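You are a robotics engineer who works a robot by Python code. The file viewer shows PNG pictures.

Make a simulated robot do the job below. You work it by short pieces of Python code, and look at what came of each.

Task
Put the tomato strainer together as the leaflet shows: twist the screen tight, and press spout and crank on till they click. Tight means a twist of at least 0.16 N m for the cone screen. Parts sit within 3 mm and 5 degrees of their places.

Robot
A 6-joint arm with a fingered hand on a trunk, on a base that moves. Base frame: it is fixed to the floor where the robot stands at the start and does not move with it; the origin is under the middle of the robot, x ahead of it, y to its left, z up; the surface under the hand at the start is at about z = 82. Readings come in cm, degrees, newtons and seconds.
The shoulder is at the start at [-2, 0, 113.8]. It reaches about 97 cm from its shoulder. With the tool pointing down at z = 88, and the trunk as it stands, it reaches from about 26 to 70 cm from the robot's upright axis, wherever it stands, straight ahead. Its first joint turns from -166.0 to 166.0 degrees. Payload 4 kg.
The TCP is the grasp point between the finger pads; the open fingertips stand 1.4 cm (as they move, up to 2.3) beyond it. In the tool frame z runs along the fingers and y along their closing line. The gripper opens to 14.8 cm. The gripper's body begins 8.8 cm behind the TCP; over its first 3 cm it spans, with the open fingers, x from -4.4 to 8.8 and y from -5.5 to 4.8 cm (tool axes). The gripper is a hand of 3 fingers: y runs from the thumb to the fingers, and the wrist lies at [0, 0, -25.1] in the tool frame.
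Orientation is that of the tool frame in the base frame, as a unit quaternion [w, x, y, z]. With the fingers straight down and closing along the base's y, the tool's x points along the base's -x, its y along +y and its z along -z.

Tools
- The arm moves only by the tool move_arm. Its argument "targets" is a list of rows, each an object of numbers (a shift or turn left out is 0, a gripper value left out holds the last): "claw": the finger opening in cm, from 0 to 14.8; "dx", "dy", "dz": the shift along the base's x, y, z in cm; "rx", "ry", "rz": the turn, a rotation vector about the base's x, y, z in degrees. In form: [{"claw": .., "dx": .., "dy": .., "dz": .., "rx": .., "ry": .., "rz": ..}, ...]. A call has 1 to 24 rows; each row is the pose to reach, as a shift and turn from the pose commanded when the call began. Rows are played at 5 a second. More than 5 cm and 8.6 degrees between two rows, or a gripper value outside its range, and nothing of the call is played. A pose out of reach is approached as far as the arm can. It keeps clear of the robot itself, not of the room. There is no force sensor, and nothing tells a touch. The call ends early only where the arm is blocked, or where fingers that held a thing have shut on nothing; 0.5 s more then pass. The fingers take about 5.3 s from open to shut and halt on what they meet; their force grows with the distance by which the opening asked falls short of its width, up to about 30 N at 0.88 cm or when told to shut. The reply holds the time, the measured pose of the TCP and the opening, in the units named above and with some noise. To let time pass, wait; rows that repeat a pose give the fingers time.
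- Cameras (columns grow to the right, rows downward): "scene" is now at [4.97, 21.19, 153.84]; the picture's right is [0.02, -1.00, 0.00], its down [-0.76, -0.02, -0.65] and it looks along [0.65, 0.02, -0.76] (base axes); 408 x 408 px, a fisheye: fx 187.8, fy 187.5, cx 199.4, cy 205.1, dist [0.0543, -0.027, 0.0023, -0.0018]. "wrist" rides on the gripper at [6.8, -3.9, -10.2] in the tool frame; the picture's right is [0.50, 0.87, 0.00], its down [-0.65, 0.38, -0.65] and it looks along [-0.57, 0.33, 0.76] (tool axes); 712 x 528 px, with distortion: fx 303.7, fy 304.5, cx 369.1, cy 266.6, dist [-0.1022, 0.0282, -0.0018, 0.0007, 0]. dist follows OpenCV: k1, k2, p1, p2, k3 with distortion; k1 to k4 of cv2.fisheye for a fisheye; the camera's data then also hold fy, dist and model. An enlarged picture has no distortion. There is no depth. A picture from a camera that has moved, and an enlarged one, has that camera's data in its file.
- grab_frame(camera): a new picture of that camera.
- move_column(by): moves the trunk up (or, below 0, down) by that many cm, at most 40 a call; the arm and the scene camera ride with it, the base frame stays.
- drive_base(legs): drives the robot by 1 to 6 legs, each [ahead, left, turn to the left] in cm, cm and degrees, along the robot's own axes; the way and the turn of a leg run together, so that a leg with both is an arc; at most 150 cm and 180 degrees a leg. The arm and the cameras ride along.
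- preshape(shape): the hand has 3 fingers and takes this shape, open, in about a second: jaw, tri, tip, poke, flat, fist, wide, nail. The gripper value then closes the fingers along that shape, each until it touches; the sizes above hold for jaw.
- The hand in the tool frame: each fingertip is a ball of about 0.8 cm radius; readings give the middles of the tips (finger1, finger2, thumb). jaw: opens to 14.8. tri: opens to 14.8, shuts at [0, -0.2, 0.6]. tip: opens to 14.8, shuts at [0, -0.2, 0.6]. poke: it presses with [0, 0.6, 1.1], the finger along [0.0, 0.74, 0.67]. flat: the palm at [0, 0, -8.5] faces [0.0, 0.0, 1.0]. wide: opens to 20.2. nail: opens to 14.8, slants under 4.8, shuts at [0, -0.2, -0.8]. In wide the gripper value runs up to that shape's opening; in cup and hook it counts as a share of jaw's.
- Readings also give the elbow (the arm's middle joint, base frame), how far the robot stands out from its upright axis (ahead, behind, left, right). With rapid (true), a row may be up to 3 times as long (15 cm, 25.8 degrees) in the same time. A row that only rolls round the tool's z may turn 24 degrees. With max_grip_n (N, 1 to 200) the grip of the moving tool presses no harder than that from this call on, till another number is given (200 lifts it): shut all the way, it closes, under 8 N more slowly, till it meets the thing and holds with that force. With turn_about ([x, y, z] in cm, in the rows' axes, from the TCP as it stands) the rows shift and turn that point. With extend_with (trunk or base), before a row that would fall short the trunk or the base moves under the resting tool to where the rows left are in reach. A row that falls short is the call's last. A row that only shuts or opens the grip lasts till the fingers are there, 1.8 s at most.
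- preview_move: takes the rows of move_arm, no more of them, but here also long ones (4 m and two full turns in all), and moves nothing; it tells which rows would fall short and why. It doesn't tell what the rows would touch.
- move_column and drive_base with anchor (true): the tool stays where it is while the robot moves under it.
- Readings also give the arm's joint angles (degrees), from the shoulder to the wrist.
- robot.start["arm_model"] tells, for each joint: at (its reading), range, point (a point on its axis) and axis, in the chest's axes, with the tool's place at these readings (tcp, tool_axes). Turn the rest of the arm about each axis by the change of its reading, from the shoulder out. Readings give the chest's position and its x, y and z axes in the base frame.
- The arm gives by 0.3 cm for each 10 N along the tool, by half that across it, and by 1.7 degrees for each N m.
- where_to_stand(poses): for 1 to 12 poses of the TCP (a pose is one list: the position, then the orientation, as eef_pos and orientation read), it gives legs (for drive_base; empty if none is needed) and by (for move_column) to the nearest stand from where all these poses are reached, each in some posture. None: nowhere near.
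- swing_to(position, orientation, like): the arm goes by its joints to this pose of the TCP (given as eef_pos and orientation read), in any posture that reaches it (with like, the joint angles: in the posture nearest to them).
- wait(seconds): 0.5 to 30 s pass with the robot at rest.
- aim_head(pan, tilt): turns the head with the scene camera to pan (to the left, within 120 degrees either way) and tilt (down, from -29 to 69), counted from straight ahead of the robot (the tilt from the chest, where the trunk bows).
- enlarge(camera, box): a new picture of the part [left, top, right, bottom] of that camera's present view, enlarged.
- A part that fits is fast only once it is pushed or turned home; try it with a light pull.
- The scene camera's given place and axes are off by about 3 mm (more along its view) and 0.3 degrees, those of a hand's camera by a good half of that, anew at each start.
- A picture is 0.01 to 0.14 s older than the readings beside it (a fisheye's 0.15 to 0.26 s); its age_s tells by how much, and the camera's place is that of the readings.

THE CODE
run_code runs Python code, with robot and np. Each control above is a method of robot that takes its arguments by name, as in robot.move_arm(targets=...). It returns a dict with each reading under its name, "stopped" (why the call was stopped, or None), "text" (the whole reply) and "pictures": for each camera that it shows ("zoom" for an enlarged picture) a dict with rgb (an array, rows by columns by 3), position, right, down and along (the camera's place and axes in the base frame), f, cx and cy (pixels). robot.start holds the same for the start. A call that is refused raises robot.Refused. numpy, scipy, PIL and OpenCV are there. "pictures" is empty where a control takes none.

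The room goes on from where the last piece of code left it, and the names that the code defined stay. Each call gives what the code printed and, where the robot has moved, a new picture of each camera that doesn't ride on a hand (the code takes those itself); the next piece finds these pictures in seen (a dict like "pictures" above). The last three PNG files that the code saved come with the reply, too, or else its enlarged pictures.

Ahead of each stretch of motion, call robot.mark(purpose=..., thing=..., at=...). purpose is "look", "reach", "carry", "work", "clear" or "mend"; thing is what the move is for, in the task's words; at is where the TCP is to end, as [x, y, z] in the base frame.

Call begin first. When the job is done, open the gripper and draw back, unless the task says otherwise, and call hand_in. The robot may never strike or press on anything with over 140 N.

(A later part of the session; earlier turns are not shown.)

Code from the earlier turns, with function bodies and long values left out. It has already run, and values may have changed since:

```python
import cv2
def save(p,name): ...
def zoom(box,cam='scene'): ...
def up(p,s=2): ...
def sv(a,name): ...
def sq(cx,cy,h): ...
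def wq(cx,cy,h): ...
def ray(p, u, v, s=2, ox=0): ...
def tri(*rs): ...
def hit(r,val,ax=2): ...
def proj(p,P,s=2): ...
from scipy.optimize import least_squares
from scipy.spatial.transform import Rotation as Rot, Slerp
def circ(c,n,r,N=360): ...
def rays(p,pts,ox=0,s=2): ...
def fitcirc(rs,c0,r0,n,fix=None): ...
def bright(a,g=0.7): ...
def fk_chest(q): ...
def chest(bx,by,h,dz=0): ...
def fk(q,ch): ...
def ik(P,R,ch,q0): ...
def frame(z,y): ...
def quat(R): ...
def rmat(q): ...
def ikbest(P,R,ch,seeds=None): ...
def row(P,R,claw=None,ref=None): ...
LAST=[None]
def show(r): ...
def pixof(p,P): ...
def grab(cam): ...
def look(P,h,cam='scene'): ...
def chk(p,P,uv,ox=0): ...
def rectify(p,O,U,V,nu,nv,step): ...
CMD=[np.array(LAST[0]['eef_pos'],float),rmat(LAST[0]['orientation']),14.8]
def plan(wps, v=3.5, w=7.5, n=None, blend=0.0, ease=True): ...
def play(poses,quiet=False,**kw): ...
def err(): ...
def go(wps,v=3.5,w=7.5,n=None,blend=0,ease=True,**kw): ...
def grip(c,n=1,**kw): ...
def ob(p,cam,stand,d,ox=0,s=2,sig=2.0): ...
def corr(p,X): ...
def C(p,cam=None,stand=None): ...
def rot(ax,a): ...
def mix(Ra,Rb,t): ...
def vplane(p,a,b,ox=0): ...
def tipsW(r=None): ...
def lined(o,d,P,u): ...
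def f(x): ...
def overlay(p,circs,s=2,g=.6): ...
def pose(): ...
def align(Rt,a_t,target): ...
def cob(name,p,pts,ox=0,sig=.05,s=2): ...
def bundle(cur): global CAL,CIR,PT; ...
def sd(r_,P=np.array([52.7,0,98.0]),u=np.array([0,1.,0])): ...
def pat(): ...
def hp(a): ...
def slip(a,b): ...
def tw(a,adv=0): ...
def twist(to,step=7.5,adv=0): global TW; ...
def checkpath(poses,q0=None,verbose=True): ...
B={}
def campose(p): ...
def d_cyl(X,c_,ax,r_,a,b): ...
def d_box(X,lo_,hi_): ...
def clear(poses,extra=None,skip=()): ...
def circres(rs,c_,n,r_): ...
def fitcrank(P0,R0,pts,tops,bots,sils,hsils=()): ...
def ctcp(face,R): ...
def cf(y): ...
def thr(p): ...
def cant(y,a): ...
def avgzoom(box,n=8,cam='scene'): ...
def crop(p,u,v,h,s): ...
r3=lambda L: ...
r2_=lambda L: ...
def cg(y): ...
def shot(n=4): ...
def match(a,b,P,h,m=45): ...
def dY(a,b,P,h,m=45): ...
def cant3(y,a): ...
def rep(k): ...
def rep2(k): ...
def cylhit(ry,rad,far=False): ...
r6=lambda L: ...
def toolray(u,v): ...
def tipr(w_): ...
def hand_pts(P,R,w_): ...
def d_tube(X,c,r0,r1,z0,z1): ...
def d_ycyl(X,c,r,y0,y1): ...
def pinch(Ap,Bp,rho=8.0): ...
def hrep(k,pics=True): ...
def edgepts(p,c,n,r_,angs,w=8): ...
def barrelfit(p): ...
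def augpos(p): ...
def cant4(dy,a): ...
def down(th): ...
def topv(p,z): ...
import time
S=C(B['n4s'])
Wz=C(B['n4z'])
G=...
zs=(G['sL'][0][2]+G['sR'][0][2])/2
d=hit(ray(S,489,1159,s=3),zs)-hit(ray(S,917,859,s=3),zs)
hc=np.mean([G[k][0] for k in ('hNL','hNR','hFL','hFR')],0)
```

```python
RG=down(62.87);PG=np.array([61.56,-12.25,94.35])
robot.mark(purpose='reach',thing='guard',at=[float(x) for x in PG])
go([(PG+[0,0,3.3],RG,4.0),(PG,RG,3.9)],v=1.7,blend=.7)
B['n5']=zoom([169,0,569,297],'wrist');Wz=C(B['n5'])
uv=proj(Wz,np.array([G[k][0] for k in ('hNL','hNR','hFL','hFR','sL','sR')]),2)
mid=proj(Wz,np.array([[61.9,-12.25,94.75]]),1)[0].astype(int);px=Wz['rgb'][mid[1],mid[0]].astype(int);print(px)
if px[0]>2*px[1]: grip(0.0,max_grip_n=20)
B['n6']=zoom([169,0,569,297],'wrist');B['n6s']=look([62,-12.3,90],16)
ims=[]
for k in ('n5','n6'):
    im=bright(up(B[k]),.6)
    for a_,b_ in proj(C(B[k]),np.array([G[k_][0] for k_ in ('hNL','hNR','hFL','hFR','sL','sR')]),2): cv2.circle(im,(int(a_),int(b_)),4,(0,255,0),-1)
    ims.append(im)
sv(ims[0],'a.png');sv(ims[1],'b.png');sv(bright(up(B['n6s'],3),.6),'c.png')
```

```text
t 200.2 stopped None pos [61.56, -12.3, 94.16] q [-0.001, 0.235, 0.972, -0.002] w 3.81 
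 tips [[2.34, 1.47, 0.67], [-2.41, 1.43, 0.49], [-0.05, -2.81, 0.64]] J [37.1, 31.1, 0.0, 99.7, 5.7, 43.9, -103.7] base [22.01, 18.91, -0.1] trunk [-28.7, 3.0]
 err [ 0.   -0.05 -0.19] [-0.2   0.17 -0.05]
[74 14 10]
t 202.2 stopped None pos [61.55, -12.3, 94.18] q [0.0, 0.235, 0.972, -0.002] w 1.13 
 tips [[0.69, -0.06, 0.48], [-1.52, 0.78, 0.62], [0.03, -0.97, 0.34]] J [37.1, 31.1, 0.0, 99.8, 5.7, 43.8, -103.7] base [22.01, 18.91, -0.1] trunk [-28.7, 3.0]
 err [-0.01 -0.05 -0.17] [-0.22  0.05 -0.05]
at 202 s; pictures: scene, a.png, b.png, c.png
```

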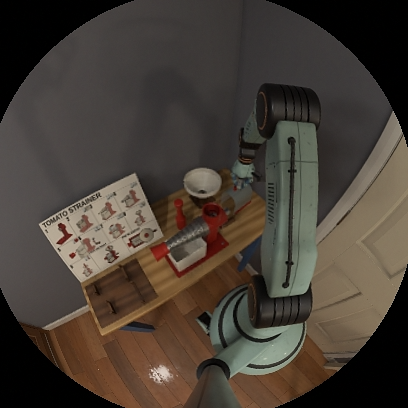

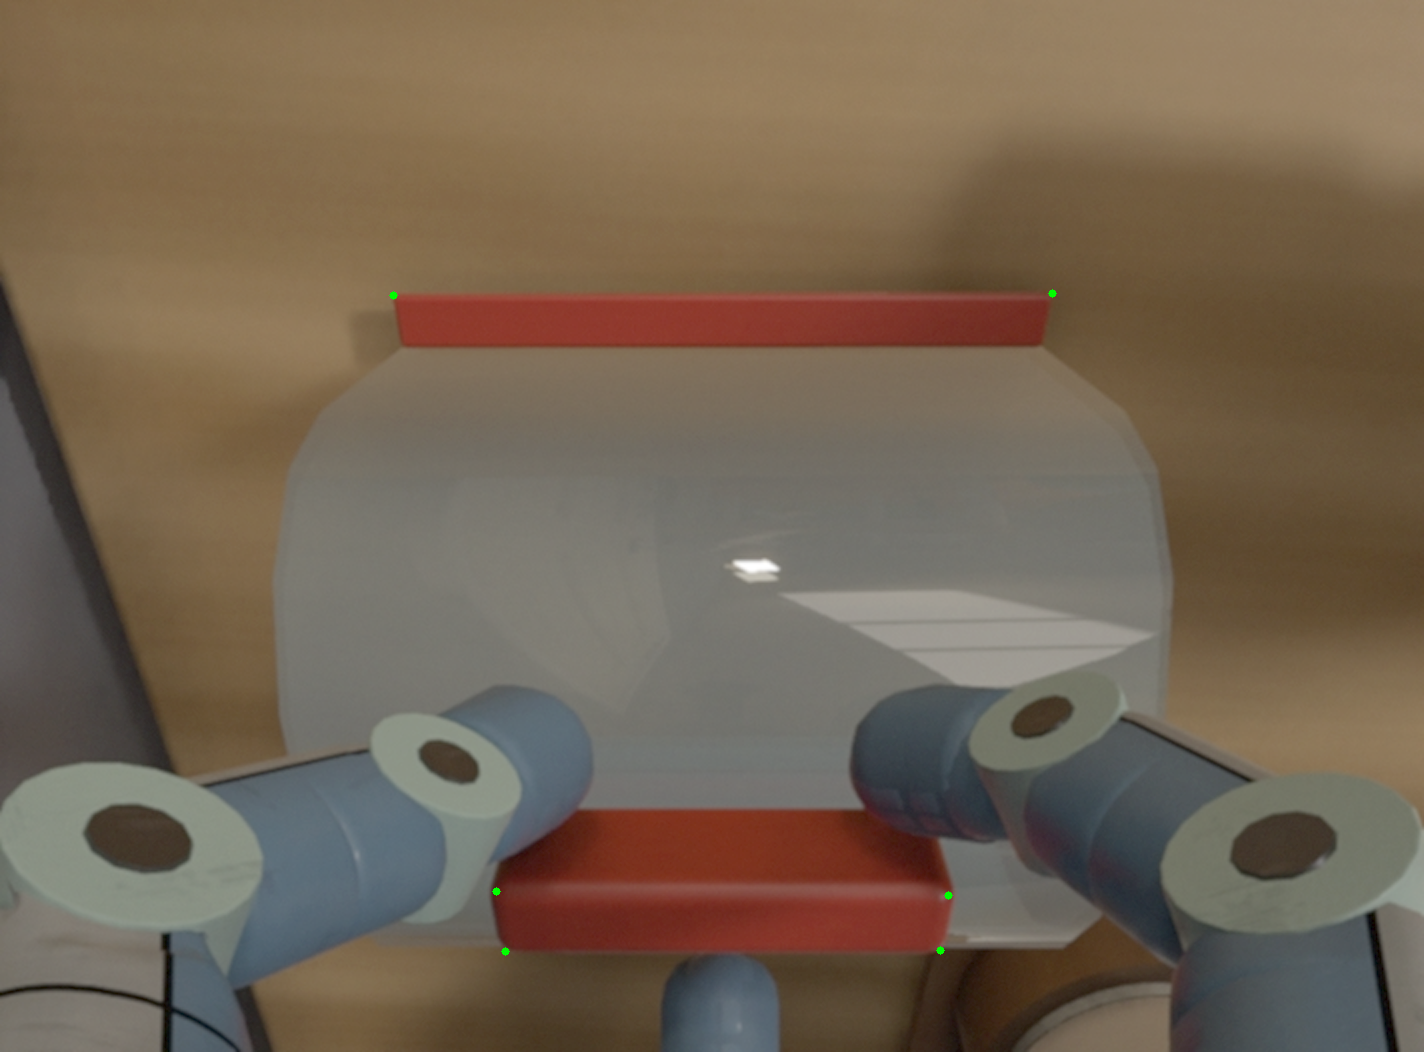

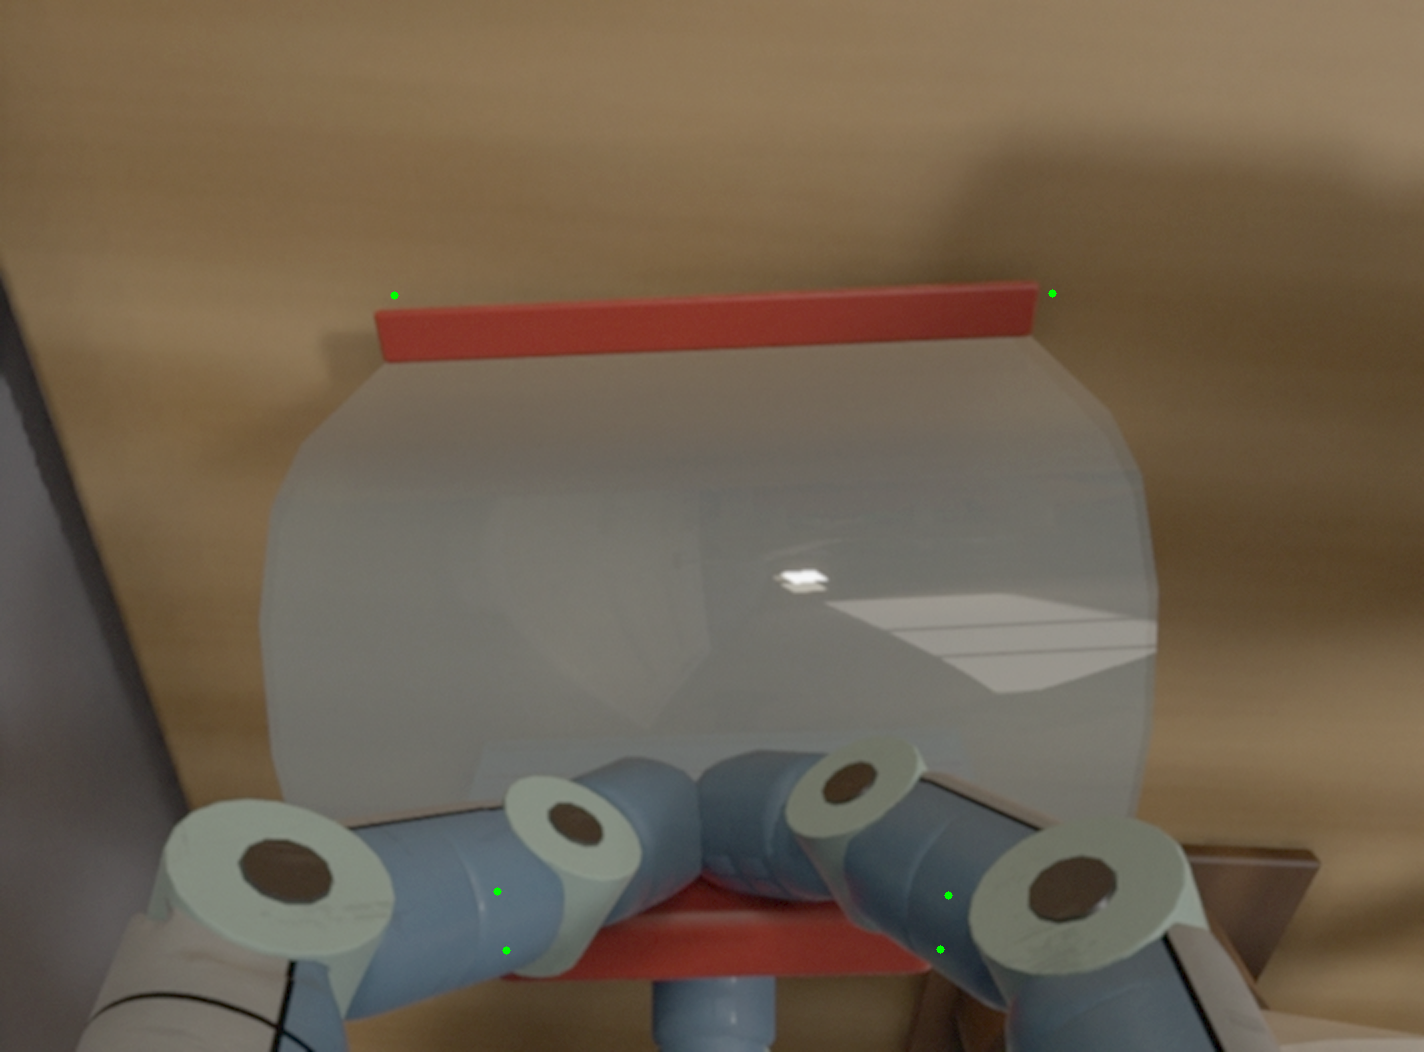

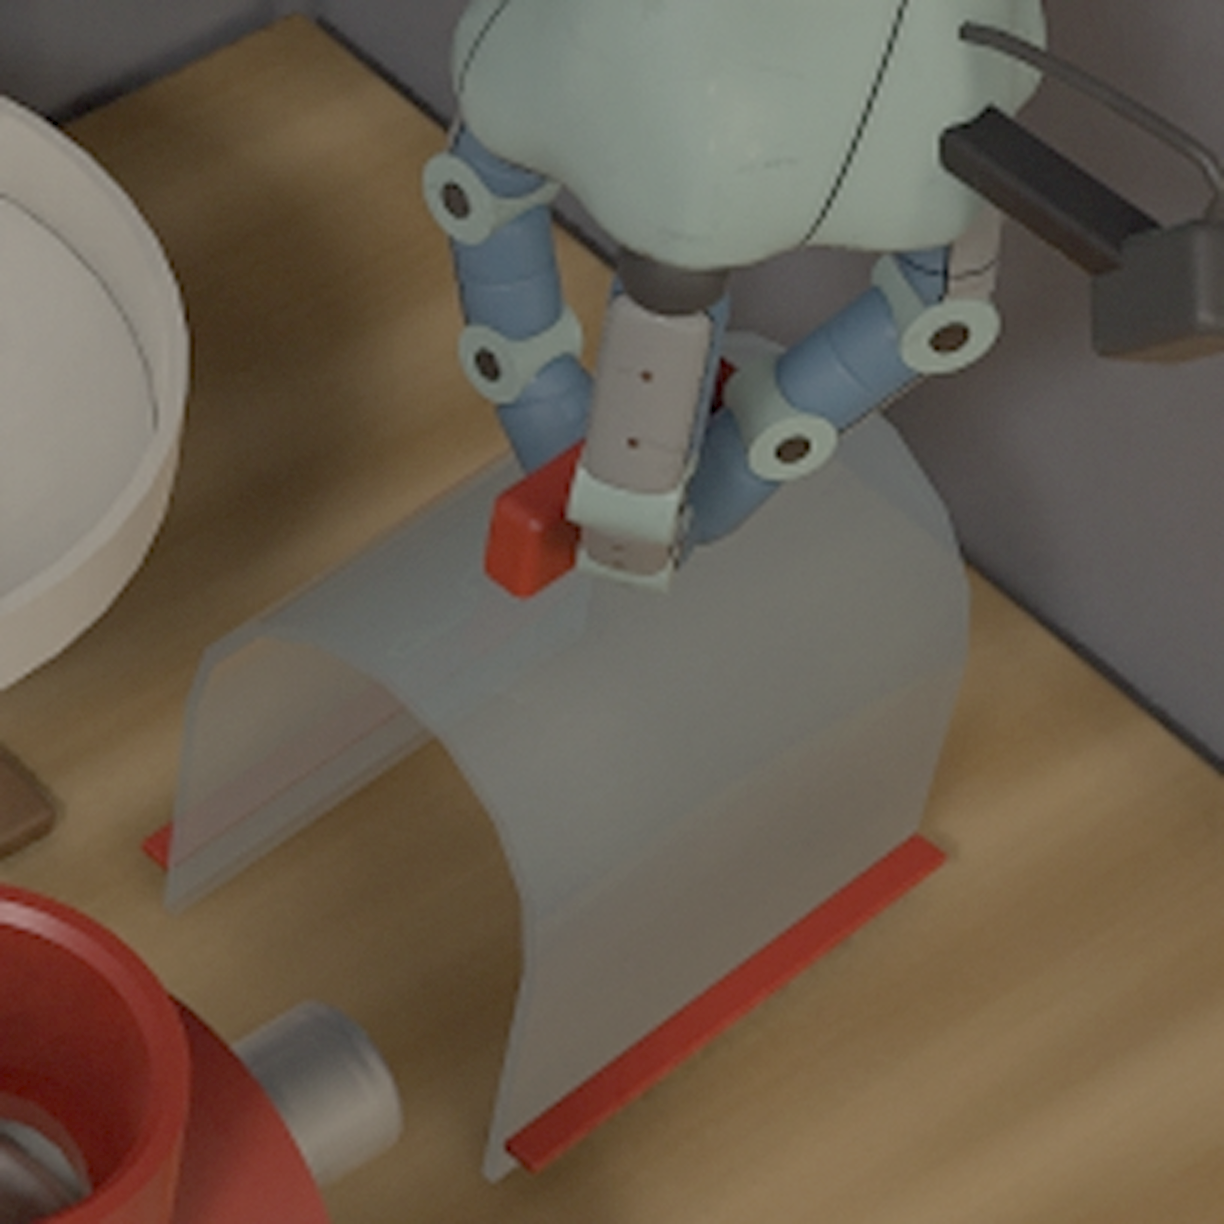

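```python
gp=np.array([[x,y,z] for y in np.linspace(-5.95,5.95,7) for x,z in ((-5.3,1.4),(-4.55,0),(4.55,0),(5.3,1.4),(-4.55,6),(4.55,6),(-3.2,9.5),(3.2,9.5),(0,10.9))])
Gc=np.array([61.95,-12.4,81.9]);GR=rot('z',5.0)
gtool=((Gc+gp@GR.T)-PG)@RG
RG2=down(62.87-5.0);PG2=np.array([52.35,22.5,94.35])
ps=plan([(PG+[-.3,0,2.5],RG),(PG+[-1.5,.3,14.0],RG),([57.5,-1.5,118.3],mix(RG,RG2,.4)),([53.2,18.5,118.8],RG2),(PG2+[0,0,23.3],RG2),(PG2+[0,0,20.3],RG2)],v=3.6,blend=1.1)
clear(ps,extra=(gtool,np.full(len(gtool),.1)),skip=('guard',));checkpath(ps,verbose=3)
t_=robot.preview_move(targets=[row(*p) for p in ps+[(PG2+[0,0,9.5],RG2,0.0)]])['text'];print(t_[:400])
if t_.startswith('every row'):
    robot.mark(purpose='carry',thing='guard',at=[52.35,22.5,104.0])
    play(ps+[ps[-1]][:0])
    B['n7']=zoom([169,0,569,297],'wrist');B['n7s']=look([52.7,22.3,100],34)
    sv(bright(up(B['n7']),.6),'b.png');sv(bright(up(B['n7s'],3),.6),'c.png')
```

```text
{'spout': (3.2, 16), 'barrel': (2.7, 16), 'throat': (1.3, 9), 'hopper': (0.3, 0), 'hub': (4.1, 6), 'chandle': (4.9, 1)}
0 [ 61.35 -12.25  96.1 ] q [  37.   29.  100.    6.   46. -104.] e 0.0 wrist [ 61.4 -12.2 121.2] cam [ 52.9 -12.7 106.8]
3 [ 60.21 -11.74 106.51] q [  39.   19.   97.    5.   59. -104.] e 0.0 wrist [ 60.2 -11.7 131.6] cam [ 51.8 -12.1 117.2]
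6 [ 58.51  -5.64 114.36] q [ 34.   8. 100.   4.  67. -97.] e 0.0 wrist [ 58.5  -5.6 139.4] cam [ 50.1  -5.9 125.1]
9 [ 56.5    3.17 118.42] q [ 25.  -3. 106.   3.  71. -86.] e 0.0 wrist [ 56.5   3.2 143.5] cam [ 48.1   3.2 129.1]
12 [ 54.27  13.51 118.68] q [  9. -11. 114.   1.  71. -68.] e 0.0 wrist [ 54.3  13.5 143.7] cam [ 45.9  13.7 129.4]
15 [ 52.36  22.45 116.37] q [ -8. -13. 120.  -1.  67. -50.] e 0.0 wrist [ 52.4  22.4 141.4] cam [ 43.9  22.8 127.1]
16 [ 52.35  22.5  114.65] q [ -8. -13. 122.  -1.  64. -50.] e 0.0 wrist [ 52.3  22.5 139.7] cam [ 43.9  22.8 125.4]
every row is in reach
fingertips at the last pose, as now bent (base frame): [[51.9, 22.8, 103.4], [54.1, 22.3, 103.2], [51.9, 21.6, 103.4]]
t 206.1 stopped None pos [52.36, 22.43, 114.64] q [0.0, 0.275, 0.961, 0.001] w 1.14 
 tips [[0.69, -0.06, 0.48], [-1.52, 0.78, 0.62], [-0.02, -0.9, 0.28]] J [-7.3, -12.5, 0.0, 121.9, -0.8, 63.9, -50.4] base [22.01, 18.9, -0.1] trunk [-28.7, 3.0]
 err [ 0.01 -0.07 -0.01] [ 0.11 -0.03  0.19]
at 206 s; pictures: scene, b.png, c.png
```

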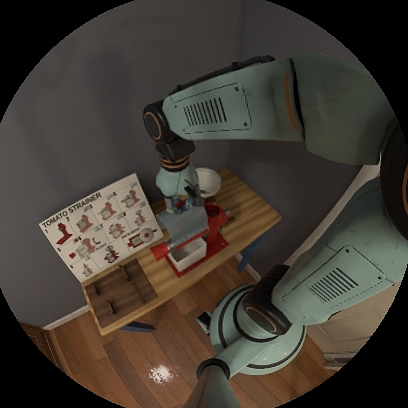

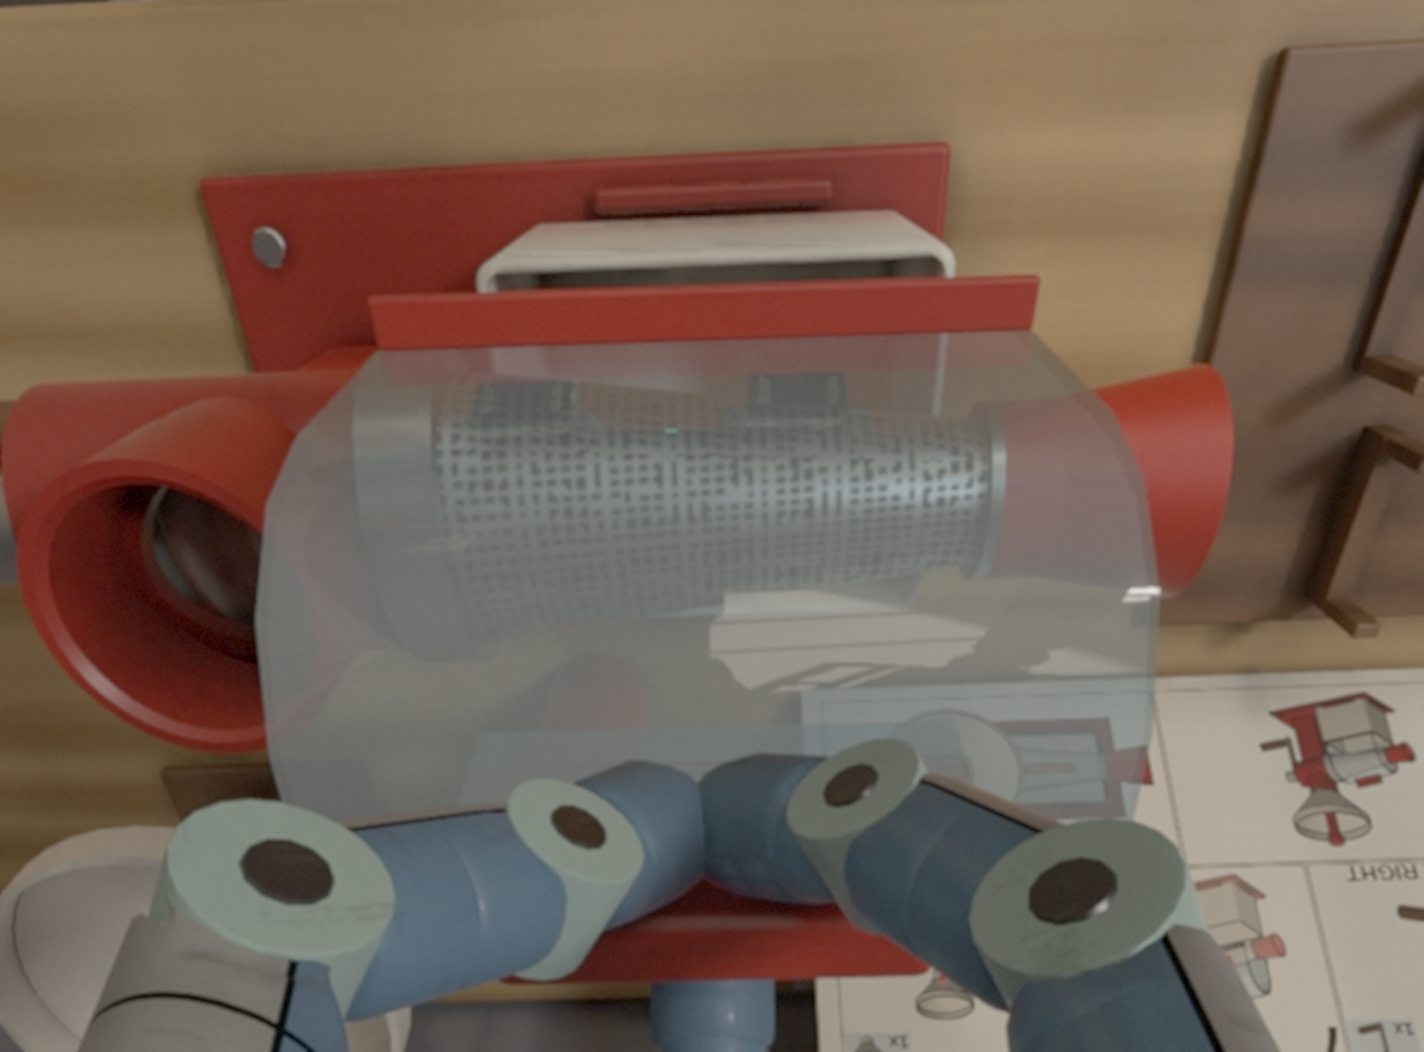

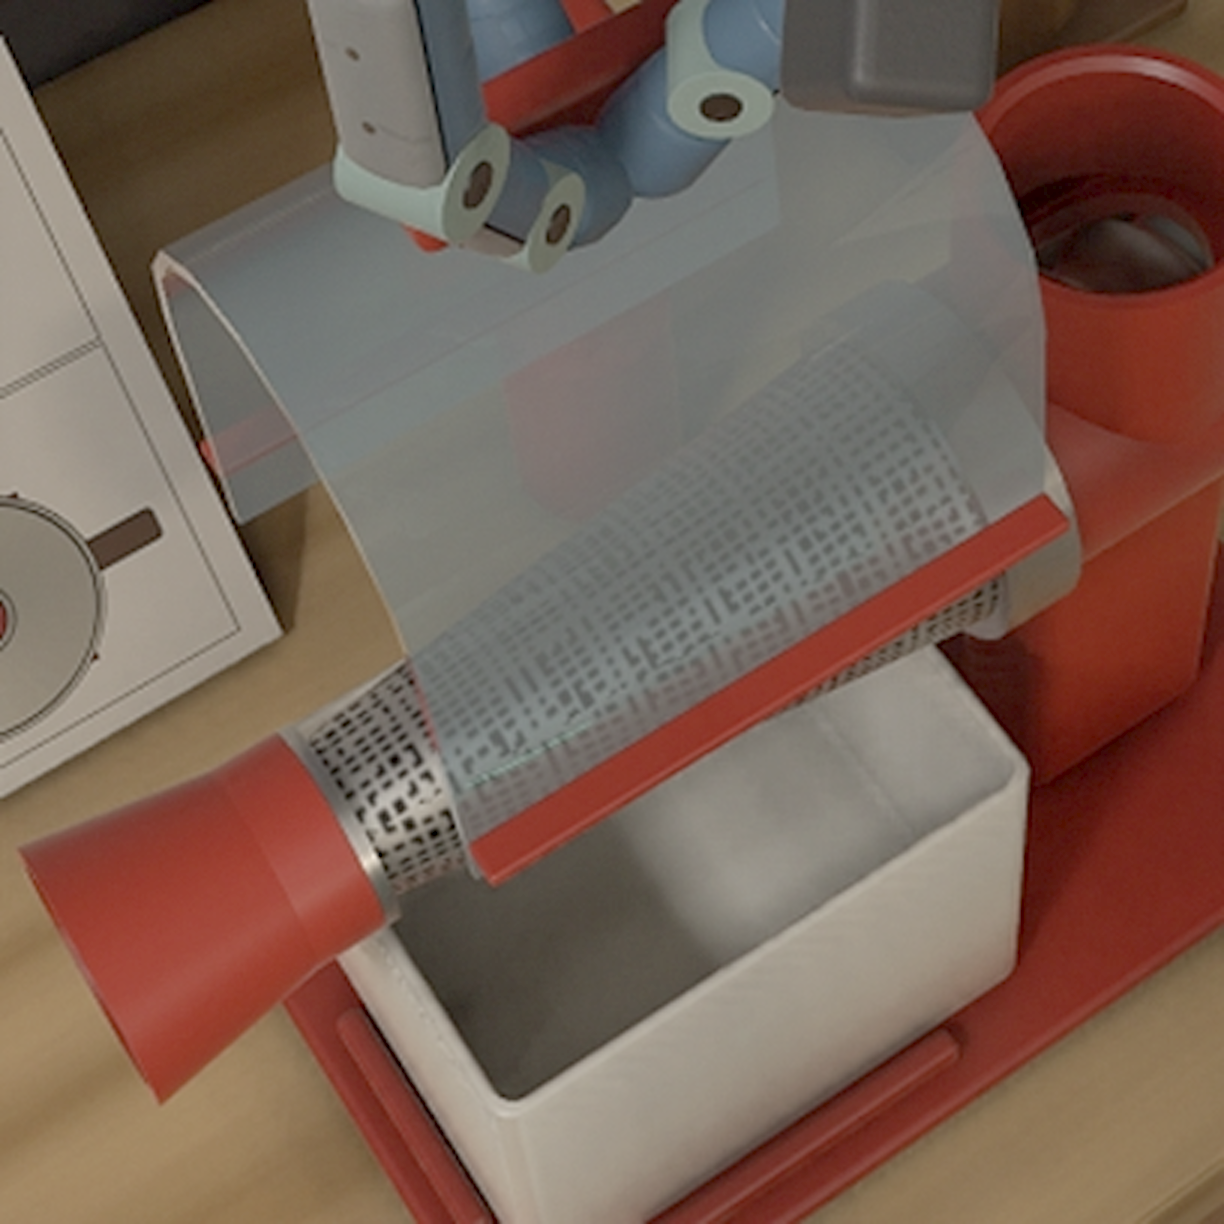

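```python
W5=C(B['n5']);G0=np.array([61.93,-12.29,81.9]);GR0=rot('z',2.87)
def pnp(pairs,P0,R0,extra=None):
    def f(x):
        R=Rot.from_rotvec(x[3:]).as_matrix()@R0
        return np.concatenate([np.cross(x[:3]+R@m-o,d) for m,(o,d) in pairs]+([extra(x[:3],R)] if extra else []))
    so=least_squares(f,np.r_[P0,0,0,0]);R=Rot.from_rotvec(so.x[3:]).as_matrix()@R0
    return so.x[:3],R,round(float(np.abs(so.fun).max()),3)
def toG(uv_,val,ax):
    o,d=ray(W5,*uv_);return hit((GR0.T@(o-G0),GR0.T@d),val,ax)
GM={'so-':toG((394,294),1.47,2),'so+':toG((1051,292),1.47,2),'si-':toG((402,347),1.47,2),'si+':toG((1043,346),1.47,2),'a-':toG((290,472),-5.95,1),'a+':toG((1157,467),5.95,1),'b-':toG((275,580),-5.95,1),'b+':toG((1172,578),5.95,1),'h-':toG((505,953),12.8,2),'h+':toG((940,953),12.8,2)}
for k in GM: print(k,GM[k])
W7=C(B['n7'])
ob7={'so-':(368,297),'so+':(1040,275),'si-':(378,350),'si+':(1033,329),'a-':(266,505),'a+':(1141,472),'b-':(256,615),'b+':(1157,590),'h-':(503,982),'h+':(930,972)}
Pq,Rq,res=pnp([(GM[k],ray(W7,*ob7[k])) for k in ob7],np.array([52.7,22.4,102.2]),np.eye(3));print(Pq,np.degrees(Rot.from_matrix(Rq).as_rotvec()),res)
print('tub inner near',hit(ray(W7,505,274),92.8),hit(ray(W7,925,257),92.8),'ends outer',hit(ray(W7,477,285),92.8),hit(ray(W7,956,270),92.8))
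S7=C(B['n7s'])
print('scene: inner near',hit(ray(S7,530,1092,s=3),92.8),hit(ray(S7,1005,790,s=3),92.8),'inner left',hit(ray(S7,490,1085,s=3),92.8),hit(ray(S7,398,930,s=3),92.8),'outer left',hit(ray(S7,338,962,s=3),92.8),'right outer',hit(ray(S7,940,645,s=3),92.8),hit(ray(S7,1020,750,s=3),92.8))
B['n7t']=zoom([270,20,480,176],'wrist');sv(bright(up(B['n7t']),.6),'a.png')
B['n7u']=look([50,22.3,92.8],22);sv(bright(rectify(C(B['n7u']),[55,30,92.8],[0,-1,0],[-1,0,0],1250,700,.012),.6),'b.png')
```

```text
so- [-5.42 -5.93  1.47]
so+ [-5.42  5.94  1.47]
si- [-4.58 -5.96  1.47]
si+ [-4.58  5.97  1.47]
a- [-4.18 -5.95  8.11]
a+ [-4.25  5.95  8.19]
b- [-3.21 -5.95  9.53]
b+ [-3.27  5.95  9.63]
h- [ 0.54 -2.85 12.8 ]
h+ [ 0.52  2.93 12.8 ]
[ 52.46  22.26 102.5 ] [-0.23  2.52 -0.46] 0.032
tub inner near [48.05 16.77 92.8 ] [48.08 28.13 92.8 ] ends outer [48.27 15.96 92.8 ] [48.4 29.  92.8]
scene: inner near [47.98 28.11 92.8 ] [47.82 16.73 92.8 ] inner left [48.55 28.68 92.8 ] [52.37 28.57 92.8 ] outer left [52.47 29.88 92.8 ] right outer [51.34 15.88 92.8 ] [48.38 15.94 92.8 ]
at 206 s; pictures: a.png, b.png
```

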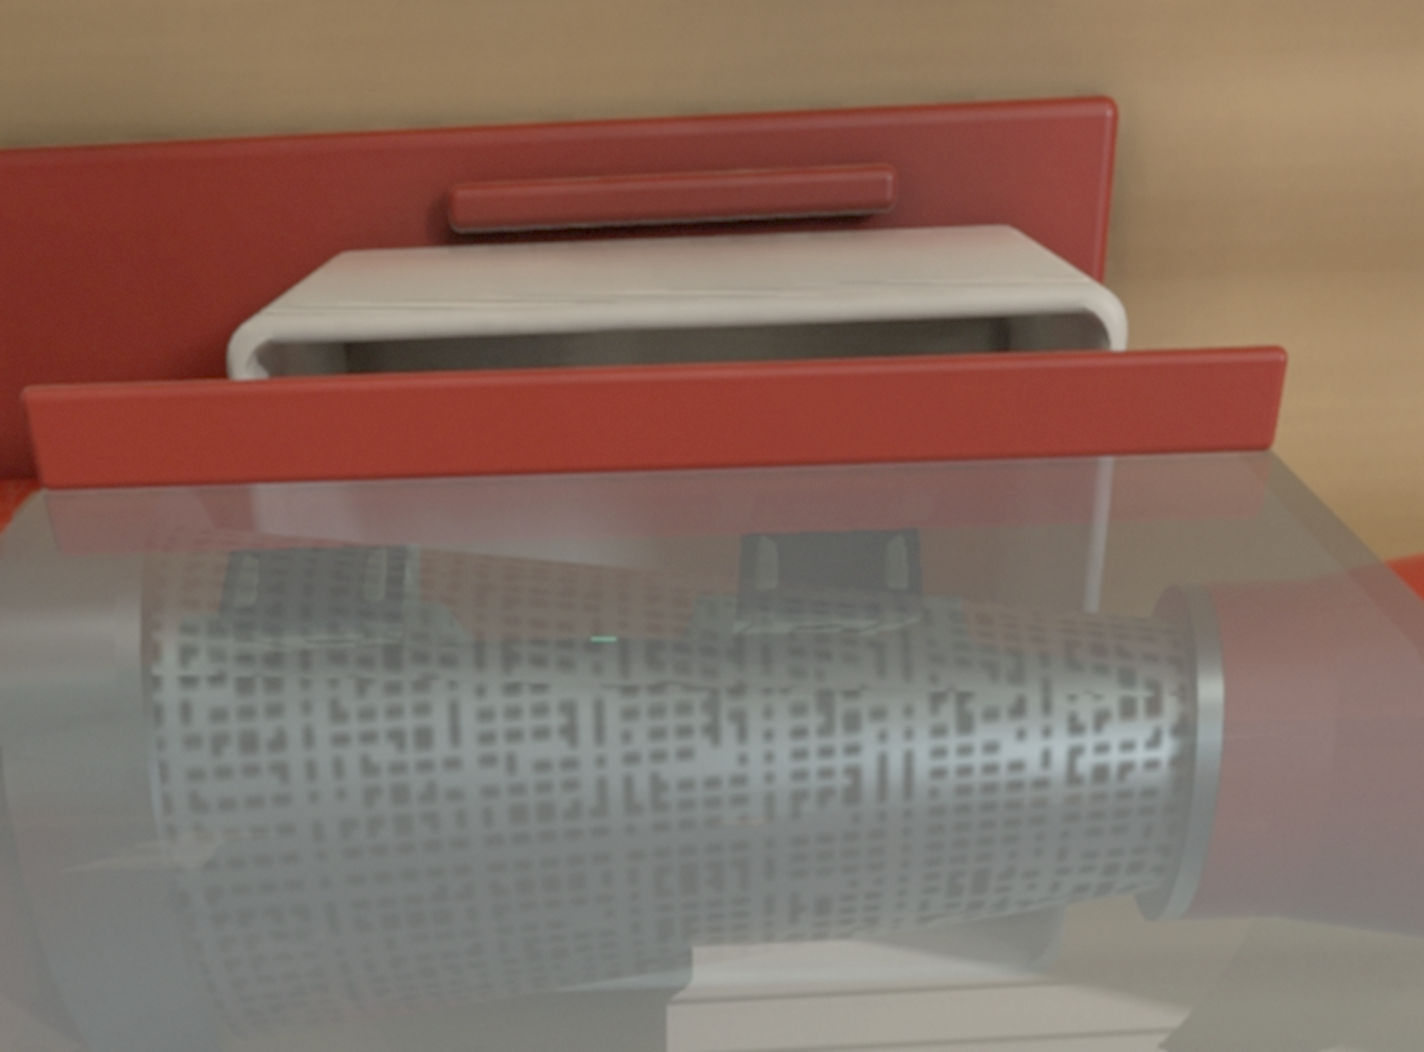

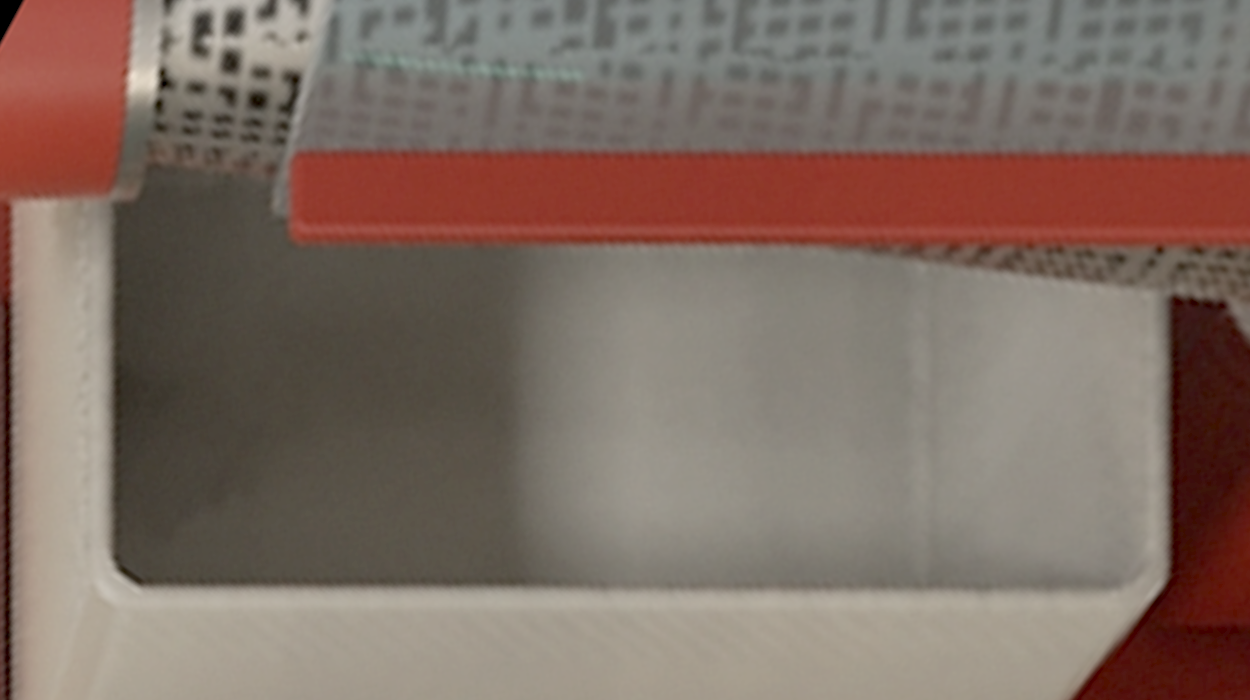

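```python
def moveobj(Pq,Rq,Pt,Rt=np.eye(3)):
    D=Rt@Rq.T;Pm=pose()[0]
    return CMD[0]+(np.array(Pt)+D@(Pm-Pq)-Pm),D@CMD[1]
Pn_,Rn_=moveobj(Pq,Rq,[52.74,22.47,93.25],rot('z',-.15));print(Pn_)
go([(Pn_+[0,0,5],Rn_),(Pn_+[0,0,.7],Rn_),(Pn_,Rn_)],v=2.0) if False else play([(Pn_+[0,0,z]+(CMD[0]-Pn_)*[f_,f_,0],mix(Rn_,CMD[1],f_),0.0) for z,f_ in ((8.2,.7),(6.2,.3),(4.0,0),(2.1,0),(.9,0),(.25,0),(0,0))])
B['n8']=zoom([169,0,569,297],'wrist');B['n8t']=zoom([250,15,490,193],'wrist');B['n8s']=look([51.5,23,95],25)
sv(bright(up(B['n8']),.6),'a.png');sv(bright(up(B['n8t']),.6),'b.png');sv(bright(up(B['n8s'],3),.6),'c.png')
```

```text
[ 52.1   22.66 105.38]
t 207.8 stopped None pos [52.23, 22.53, 105.44] q [0.022, 0.275, 0.961, 0.01] w 1.14 
 tips [[0.62, 0.14, 0.36], [-1.6, 0.82, 0.65], [-0.02, -0.9, 0.28]] J [-7.5, -7.0, 0.0, 133.5, -1.3, 44.0, -49.7] base [22.01, 18.91, -0.1] trunk [-28.7, 3.0]
 err [ 0.13 -0.13  0.06] [ 0.18 -0.22 -0.11]
at 208 s; pictures: scene, a.png, b.png, c.png
```

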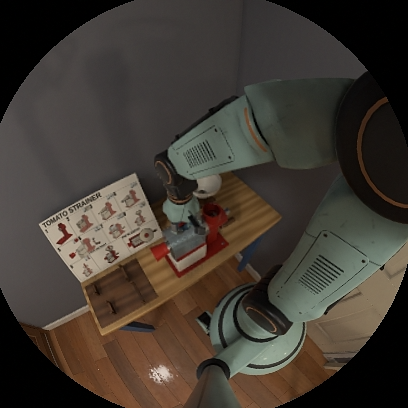

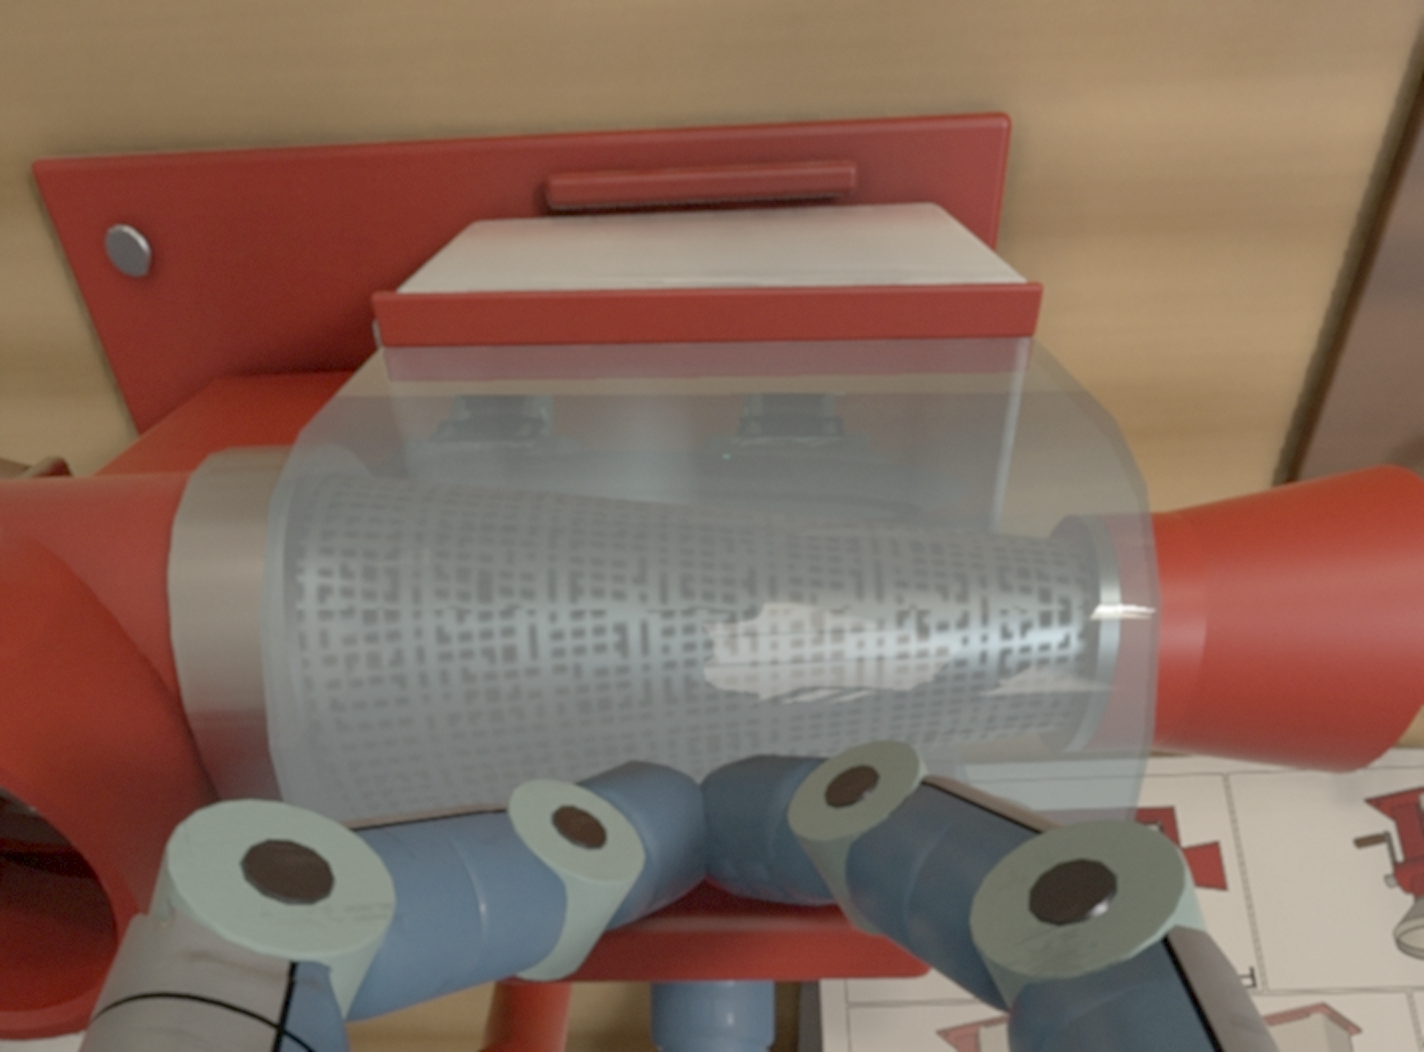

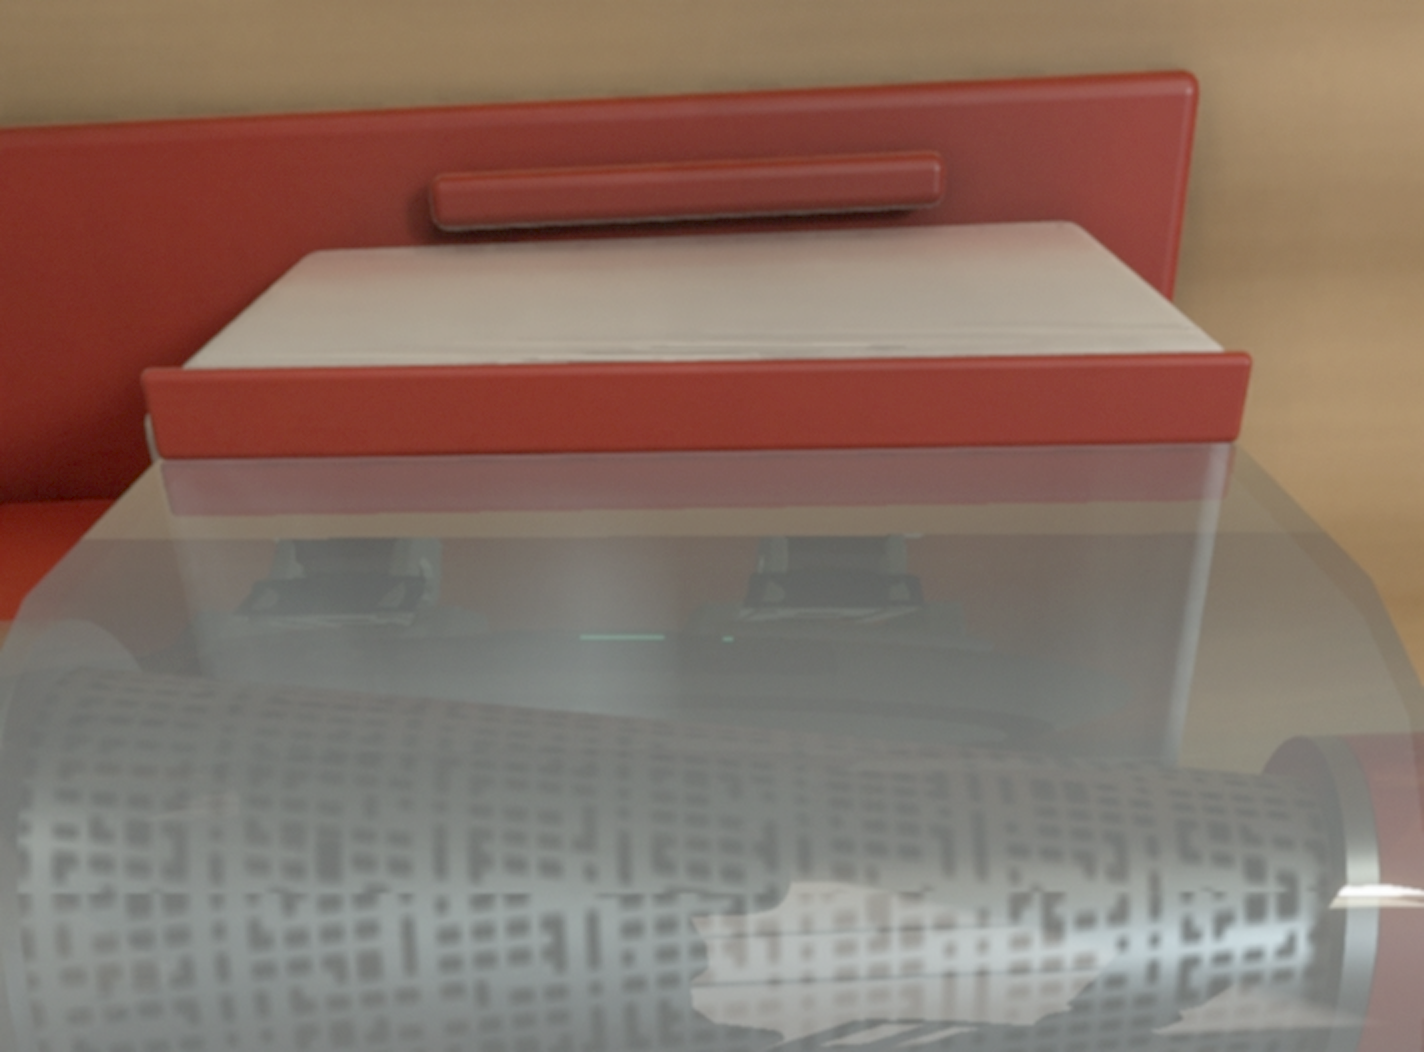

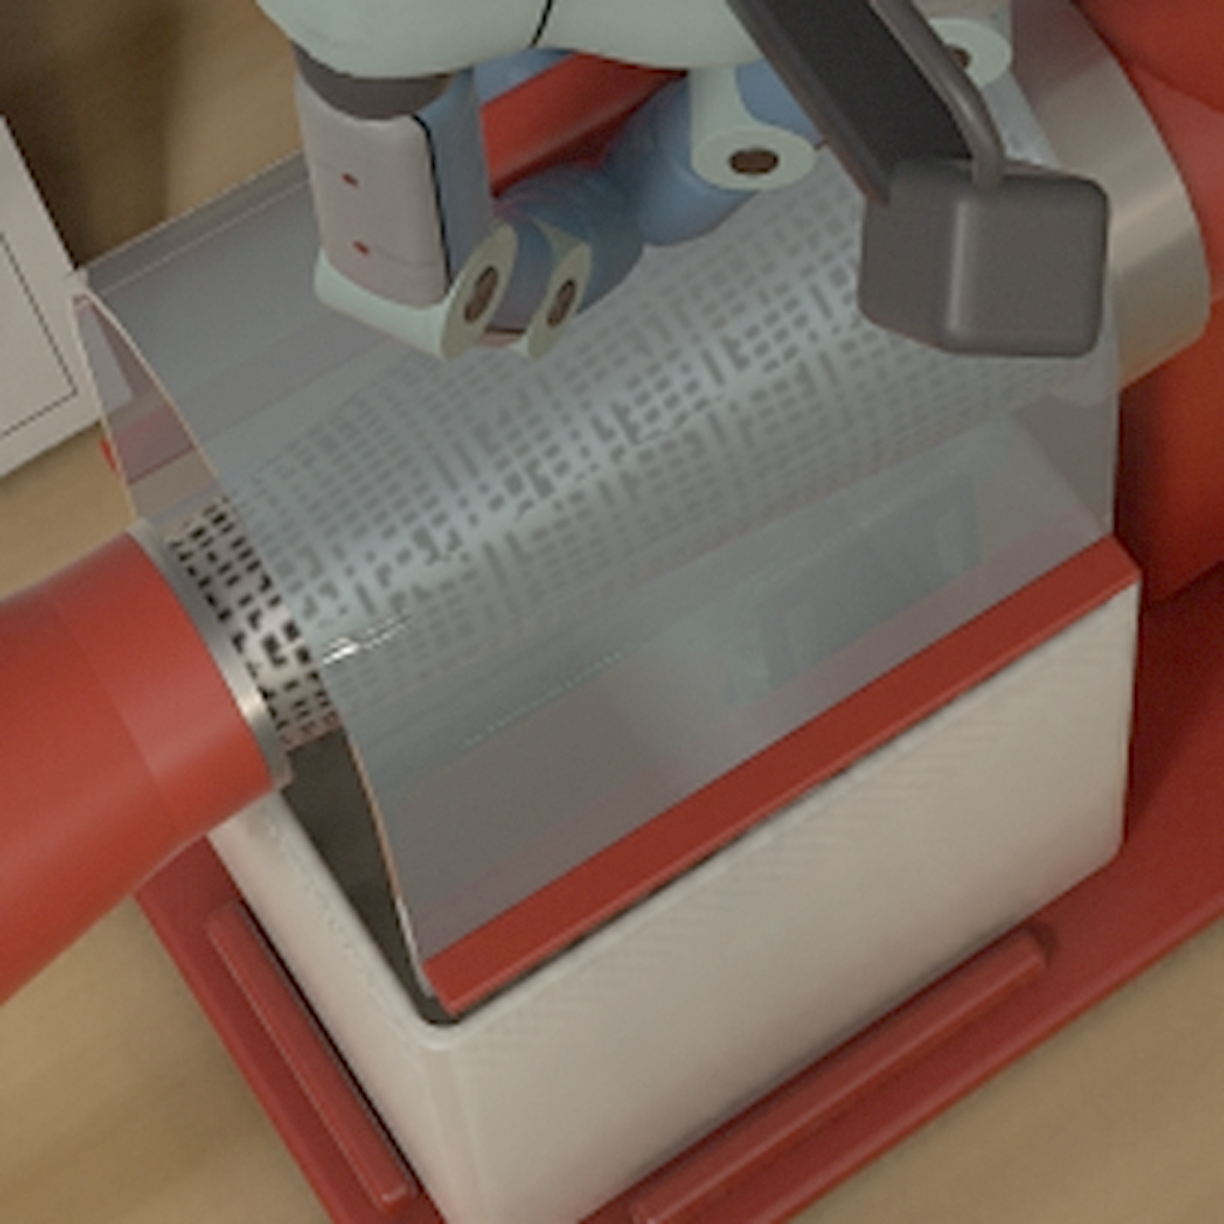

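```python
W8=C(B['n8'])
ob8={'so-':(372,294),'so+':(1043,282),'si-':(382,347),'si+':(1036,336),'a-':(270,497),'a+':(1144,478),'b-':(260,607),'b+':(1160,597),'h-':(503,982),'h+':(930,974)}
Pq,Rq,res=pnp([(GM[k],ray(W8,*ob8[k])) for k in ob8],np.array([52.7,22.4,93.2]),np.eye(3));print(Pq,np.degrees(Rot.from_matrix(Rq).as_rotvec()),res)
for nm,a_,b_,z_ in (('plate R',(202,180),(32,162),82.7),('plate L',(950,143),(1011,113),82.7),('tub bot R',(540,223),(475,221),82.7),('tub bot L',(890,210),(930,203),82.7)):
    print(nm,hit(ray(W7,*a_),z_),hit(ray(W8,*b_),z_))
Wt=C(B['n8t']);Wt7=C(B['n7t'])
print('tub left rim (outer,inner) now',hit(ray(Wt,1214,600),92.8),hit(ray(Wt,1194,600),92.8),'before',hit(ray(Wt7,1108,530),92.8),hit(ray(Wt7,1092,530),92.8),'right outer',hit(ray(Wt,145,425),92.8),hit(ray(Wt7,227,360),92.8))
print('strip inner',hit(ray(Wt,162,460),Pq[2]+1.47),hit(ray(Wt,1240,443),Pq[2]+1.47))
print('screen nose ring near edge',hit(ray(Wt,1320,738),98.9),hit(ray(Wt7,1198,587),98.9), 'ring',hit(ray(W8,240,447),99.3))
S8=C(B['n8s'])
print('scene strip',[tri(ray(S8,*a_,s=3),ray(Wt,*b_)) for a_,b_ in (((424,968),(1240,443)),((1113,534),(162,460)))])
print('scene tub',hit(ray(S8,470,1018,s=3),92.8),hit(ray(S8,415,1005,s=3),92.8),'far strip corner',hit(ray(S8,99,443,s=3),Pq[2]+1.47+.1))
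```

```text
[52.82 22.41 93.27] [-0.   -0.27 -1.28] 0.038
plate R [46.13  5.09 82.7 ] [46.02  5.   82.7 ]
plate L [46.08 30.34 82.7 ] [45.98 30.29 82.7 ]
tub bot R [47.72 16.38 82.7 ] [47.69 16.25 82.7 ]
tub bot L [47.8  28.49 82.7 ] [47.75 28.44 82.7 ]
tub left rim (outer,inner) now [50.55 29.04 92.8 ] [50.55 28.79 92.8 ] before [50.85 28.98 92.8 ] [50.84 28.74 92.8 ] right outer [48.13 15.91 92.8 ] [48.21 15.97 92.8 ]
strip inner [48.1  16.6  94.74] [48.39 28.51 94.74]
screen nose ring near edge [50.06 28.62 98.9 ] [50.34 29.   98.9 ] ring [48.4  15.42 99.3 ]
scene strip [(array([48.34, 28.51, 94.63]), 0.08), (array([48.14, 16.51, 94.54]), 0.03)]
scene tub [47.96 28.09 92.8 ] [48.58 28.65 92.8 ] far strip corner [58.14 28.35 94.84]
at 208 s; pictures: none, as the robot has not moved
```

```python
Pn_,Rn_=moveobj(Pq,Rq,[52.68,22.38,93.27],rot('z',-.15));print(Pn_-CMD[0])
play([(Pn_+[0,0,z],Rn_,0.0) for z in (-.05,-.35,-.75,-1.15,-1.5,-1.68)])
B['n9']=zoom([169,0,569,297],'wrist');B['n9t']=zoom([250,15,490,193],'wrist');B['n9s']=look([51.5,23,95],25);print(B['n8s']['position'],B['n9s']['position'])
sv(bright(up(B['n9']),.6),'a.png');sv(bright(up(B['n9s'],3),.6),'c.png')
```

```text
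[-0.08 -0.04  0.  ]
t 209.3 stopped None pos [52.09, 22.57, 103.69] q [0.021, 0.267, 0.963, 0.005] w 1.09 
 tips [[0.59, 0.11, 0.56], [-1.52, 0.76, 0.59], [-0.02, -0.9, 0.28]] J [-7.5, -5.2, 0.0, 134.6, -1.8, 41.4, -50.1] base [22.01, 18.91, -0.1] trunk [-28.7, 3.0]
 err [ 0.07 -0.05 -0.01] [-0.36 -0.23 -0.3 ]
[ 25.24  35.25 153.5 ] [ 25.21  35.25 153.51]
at 209 s; pictures: scene, a.png, c.png
```

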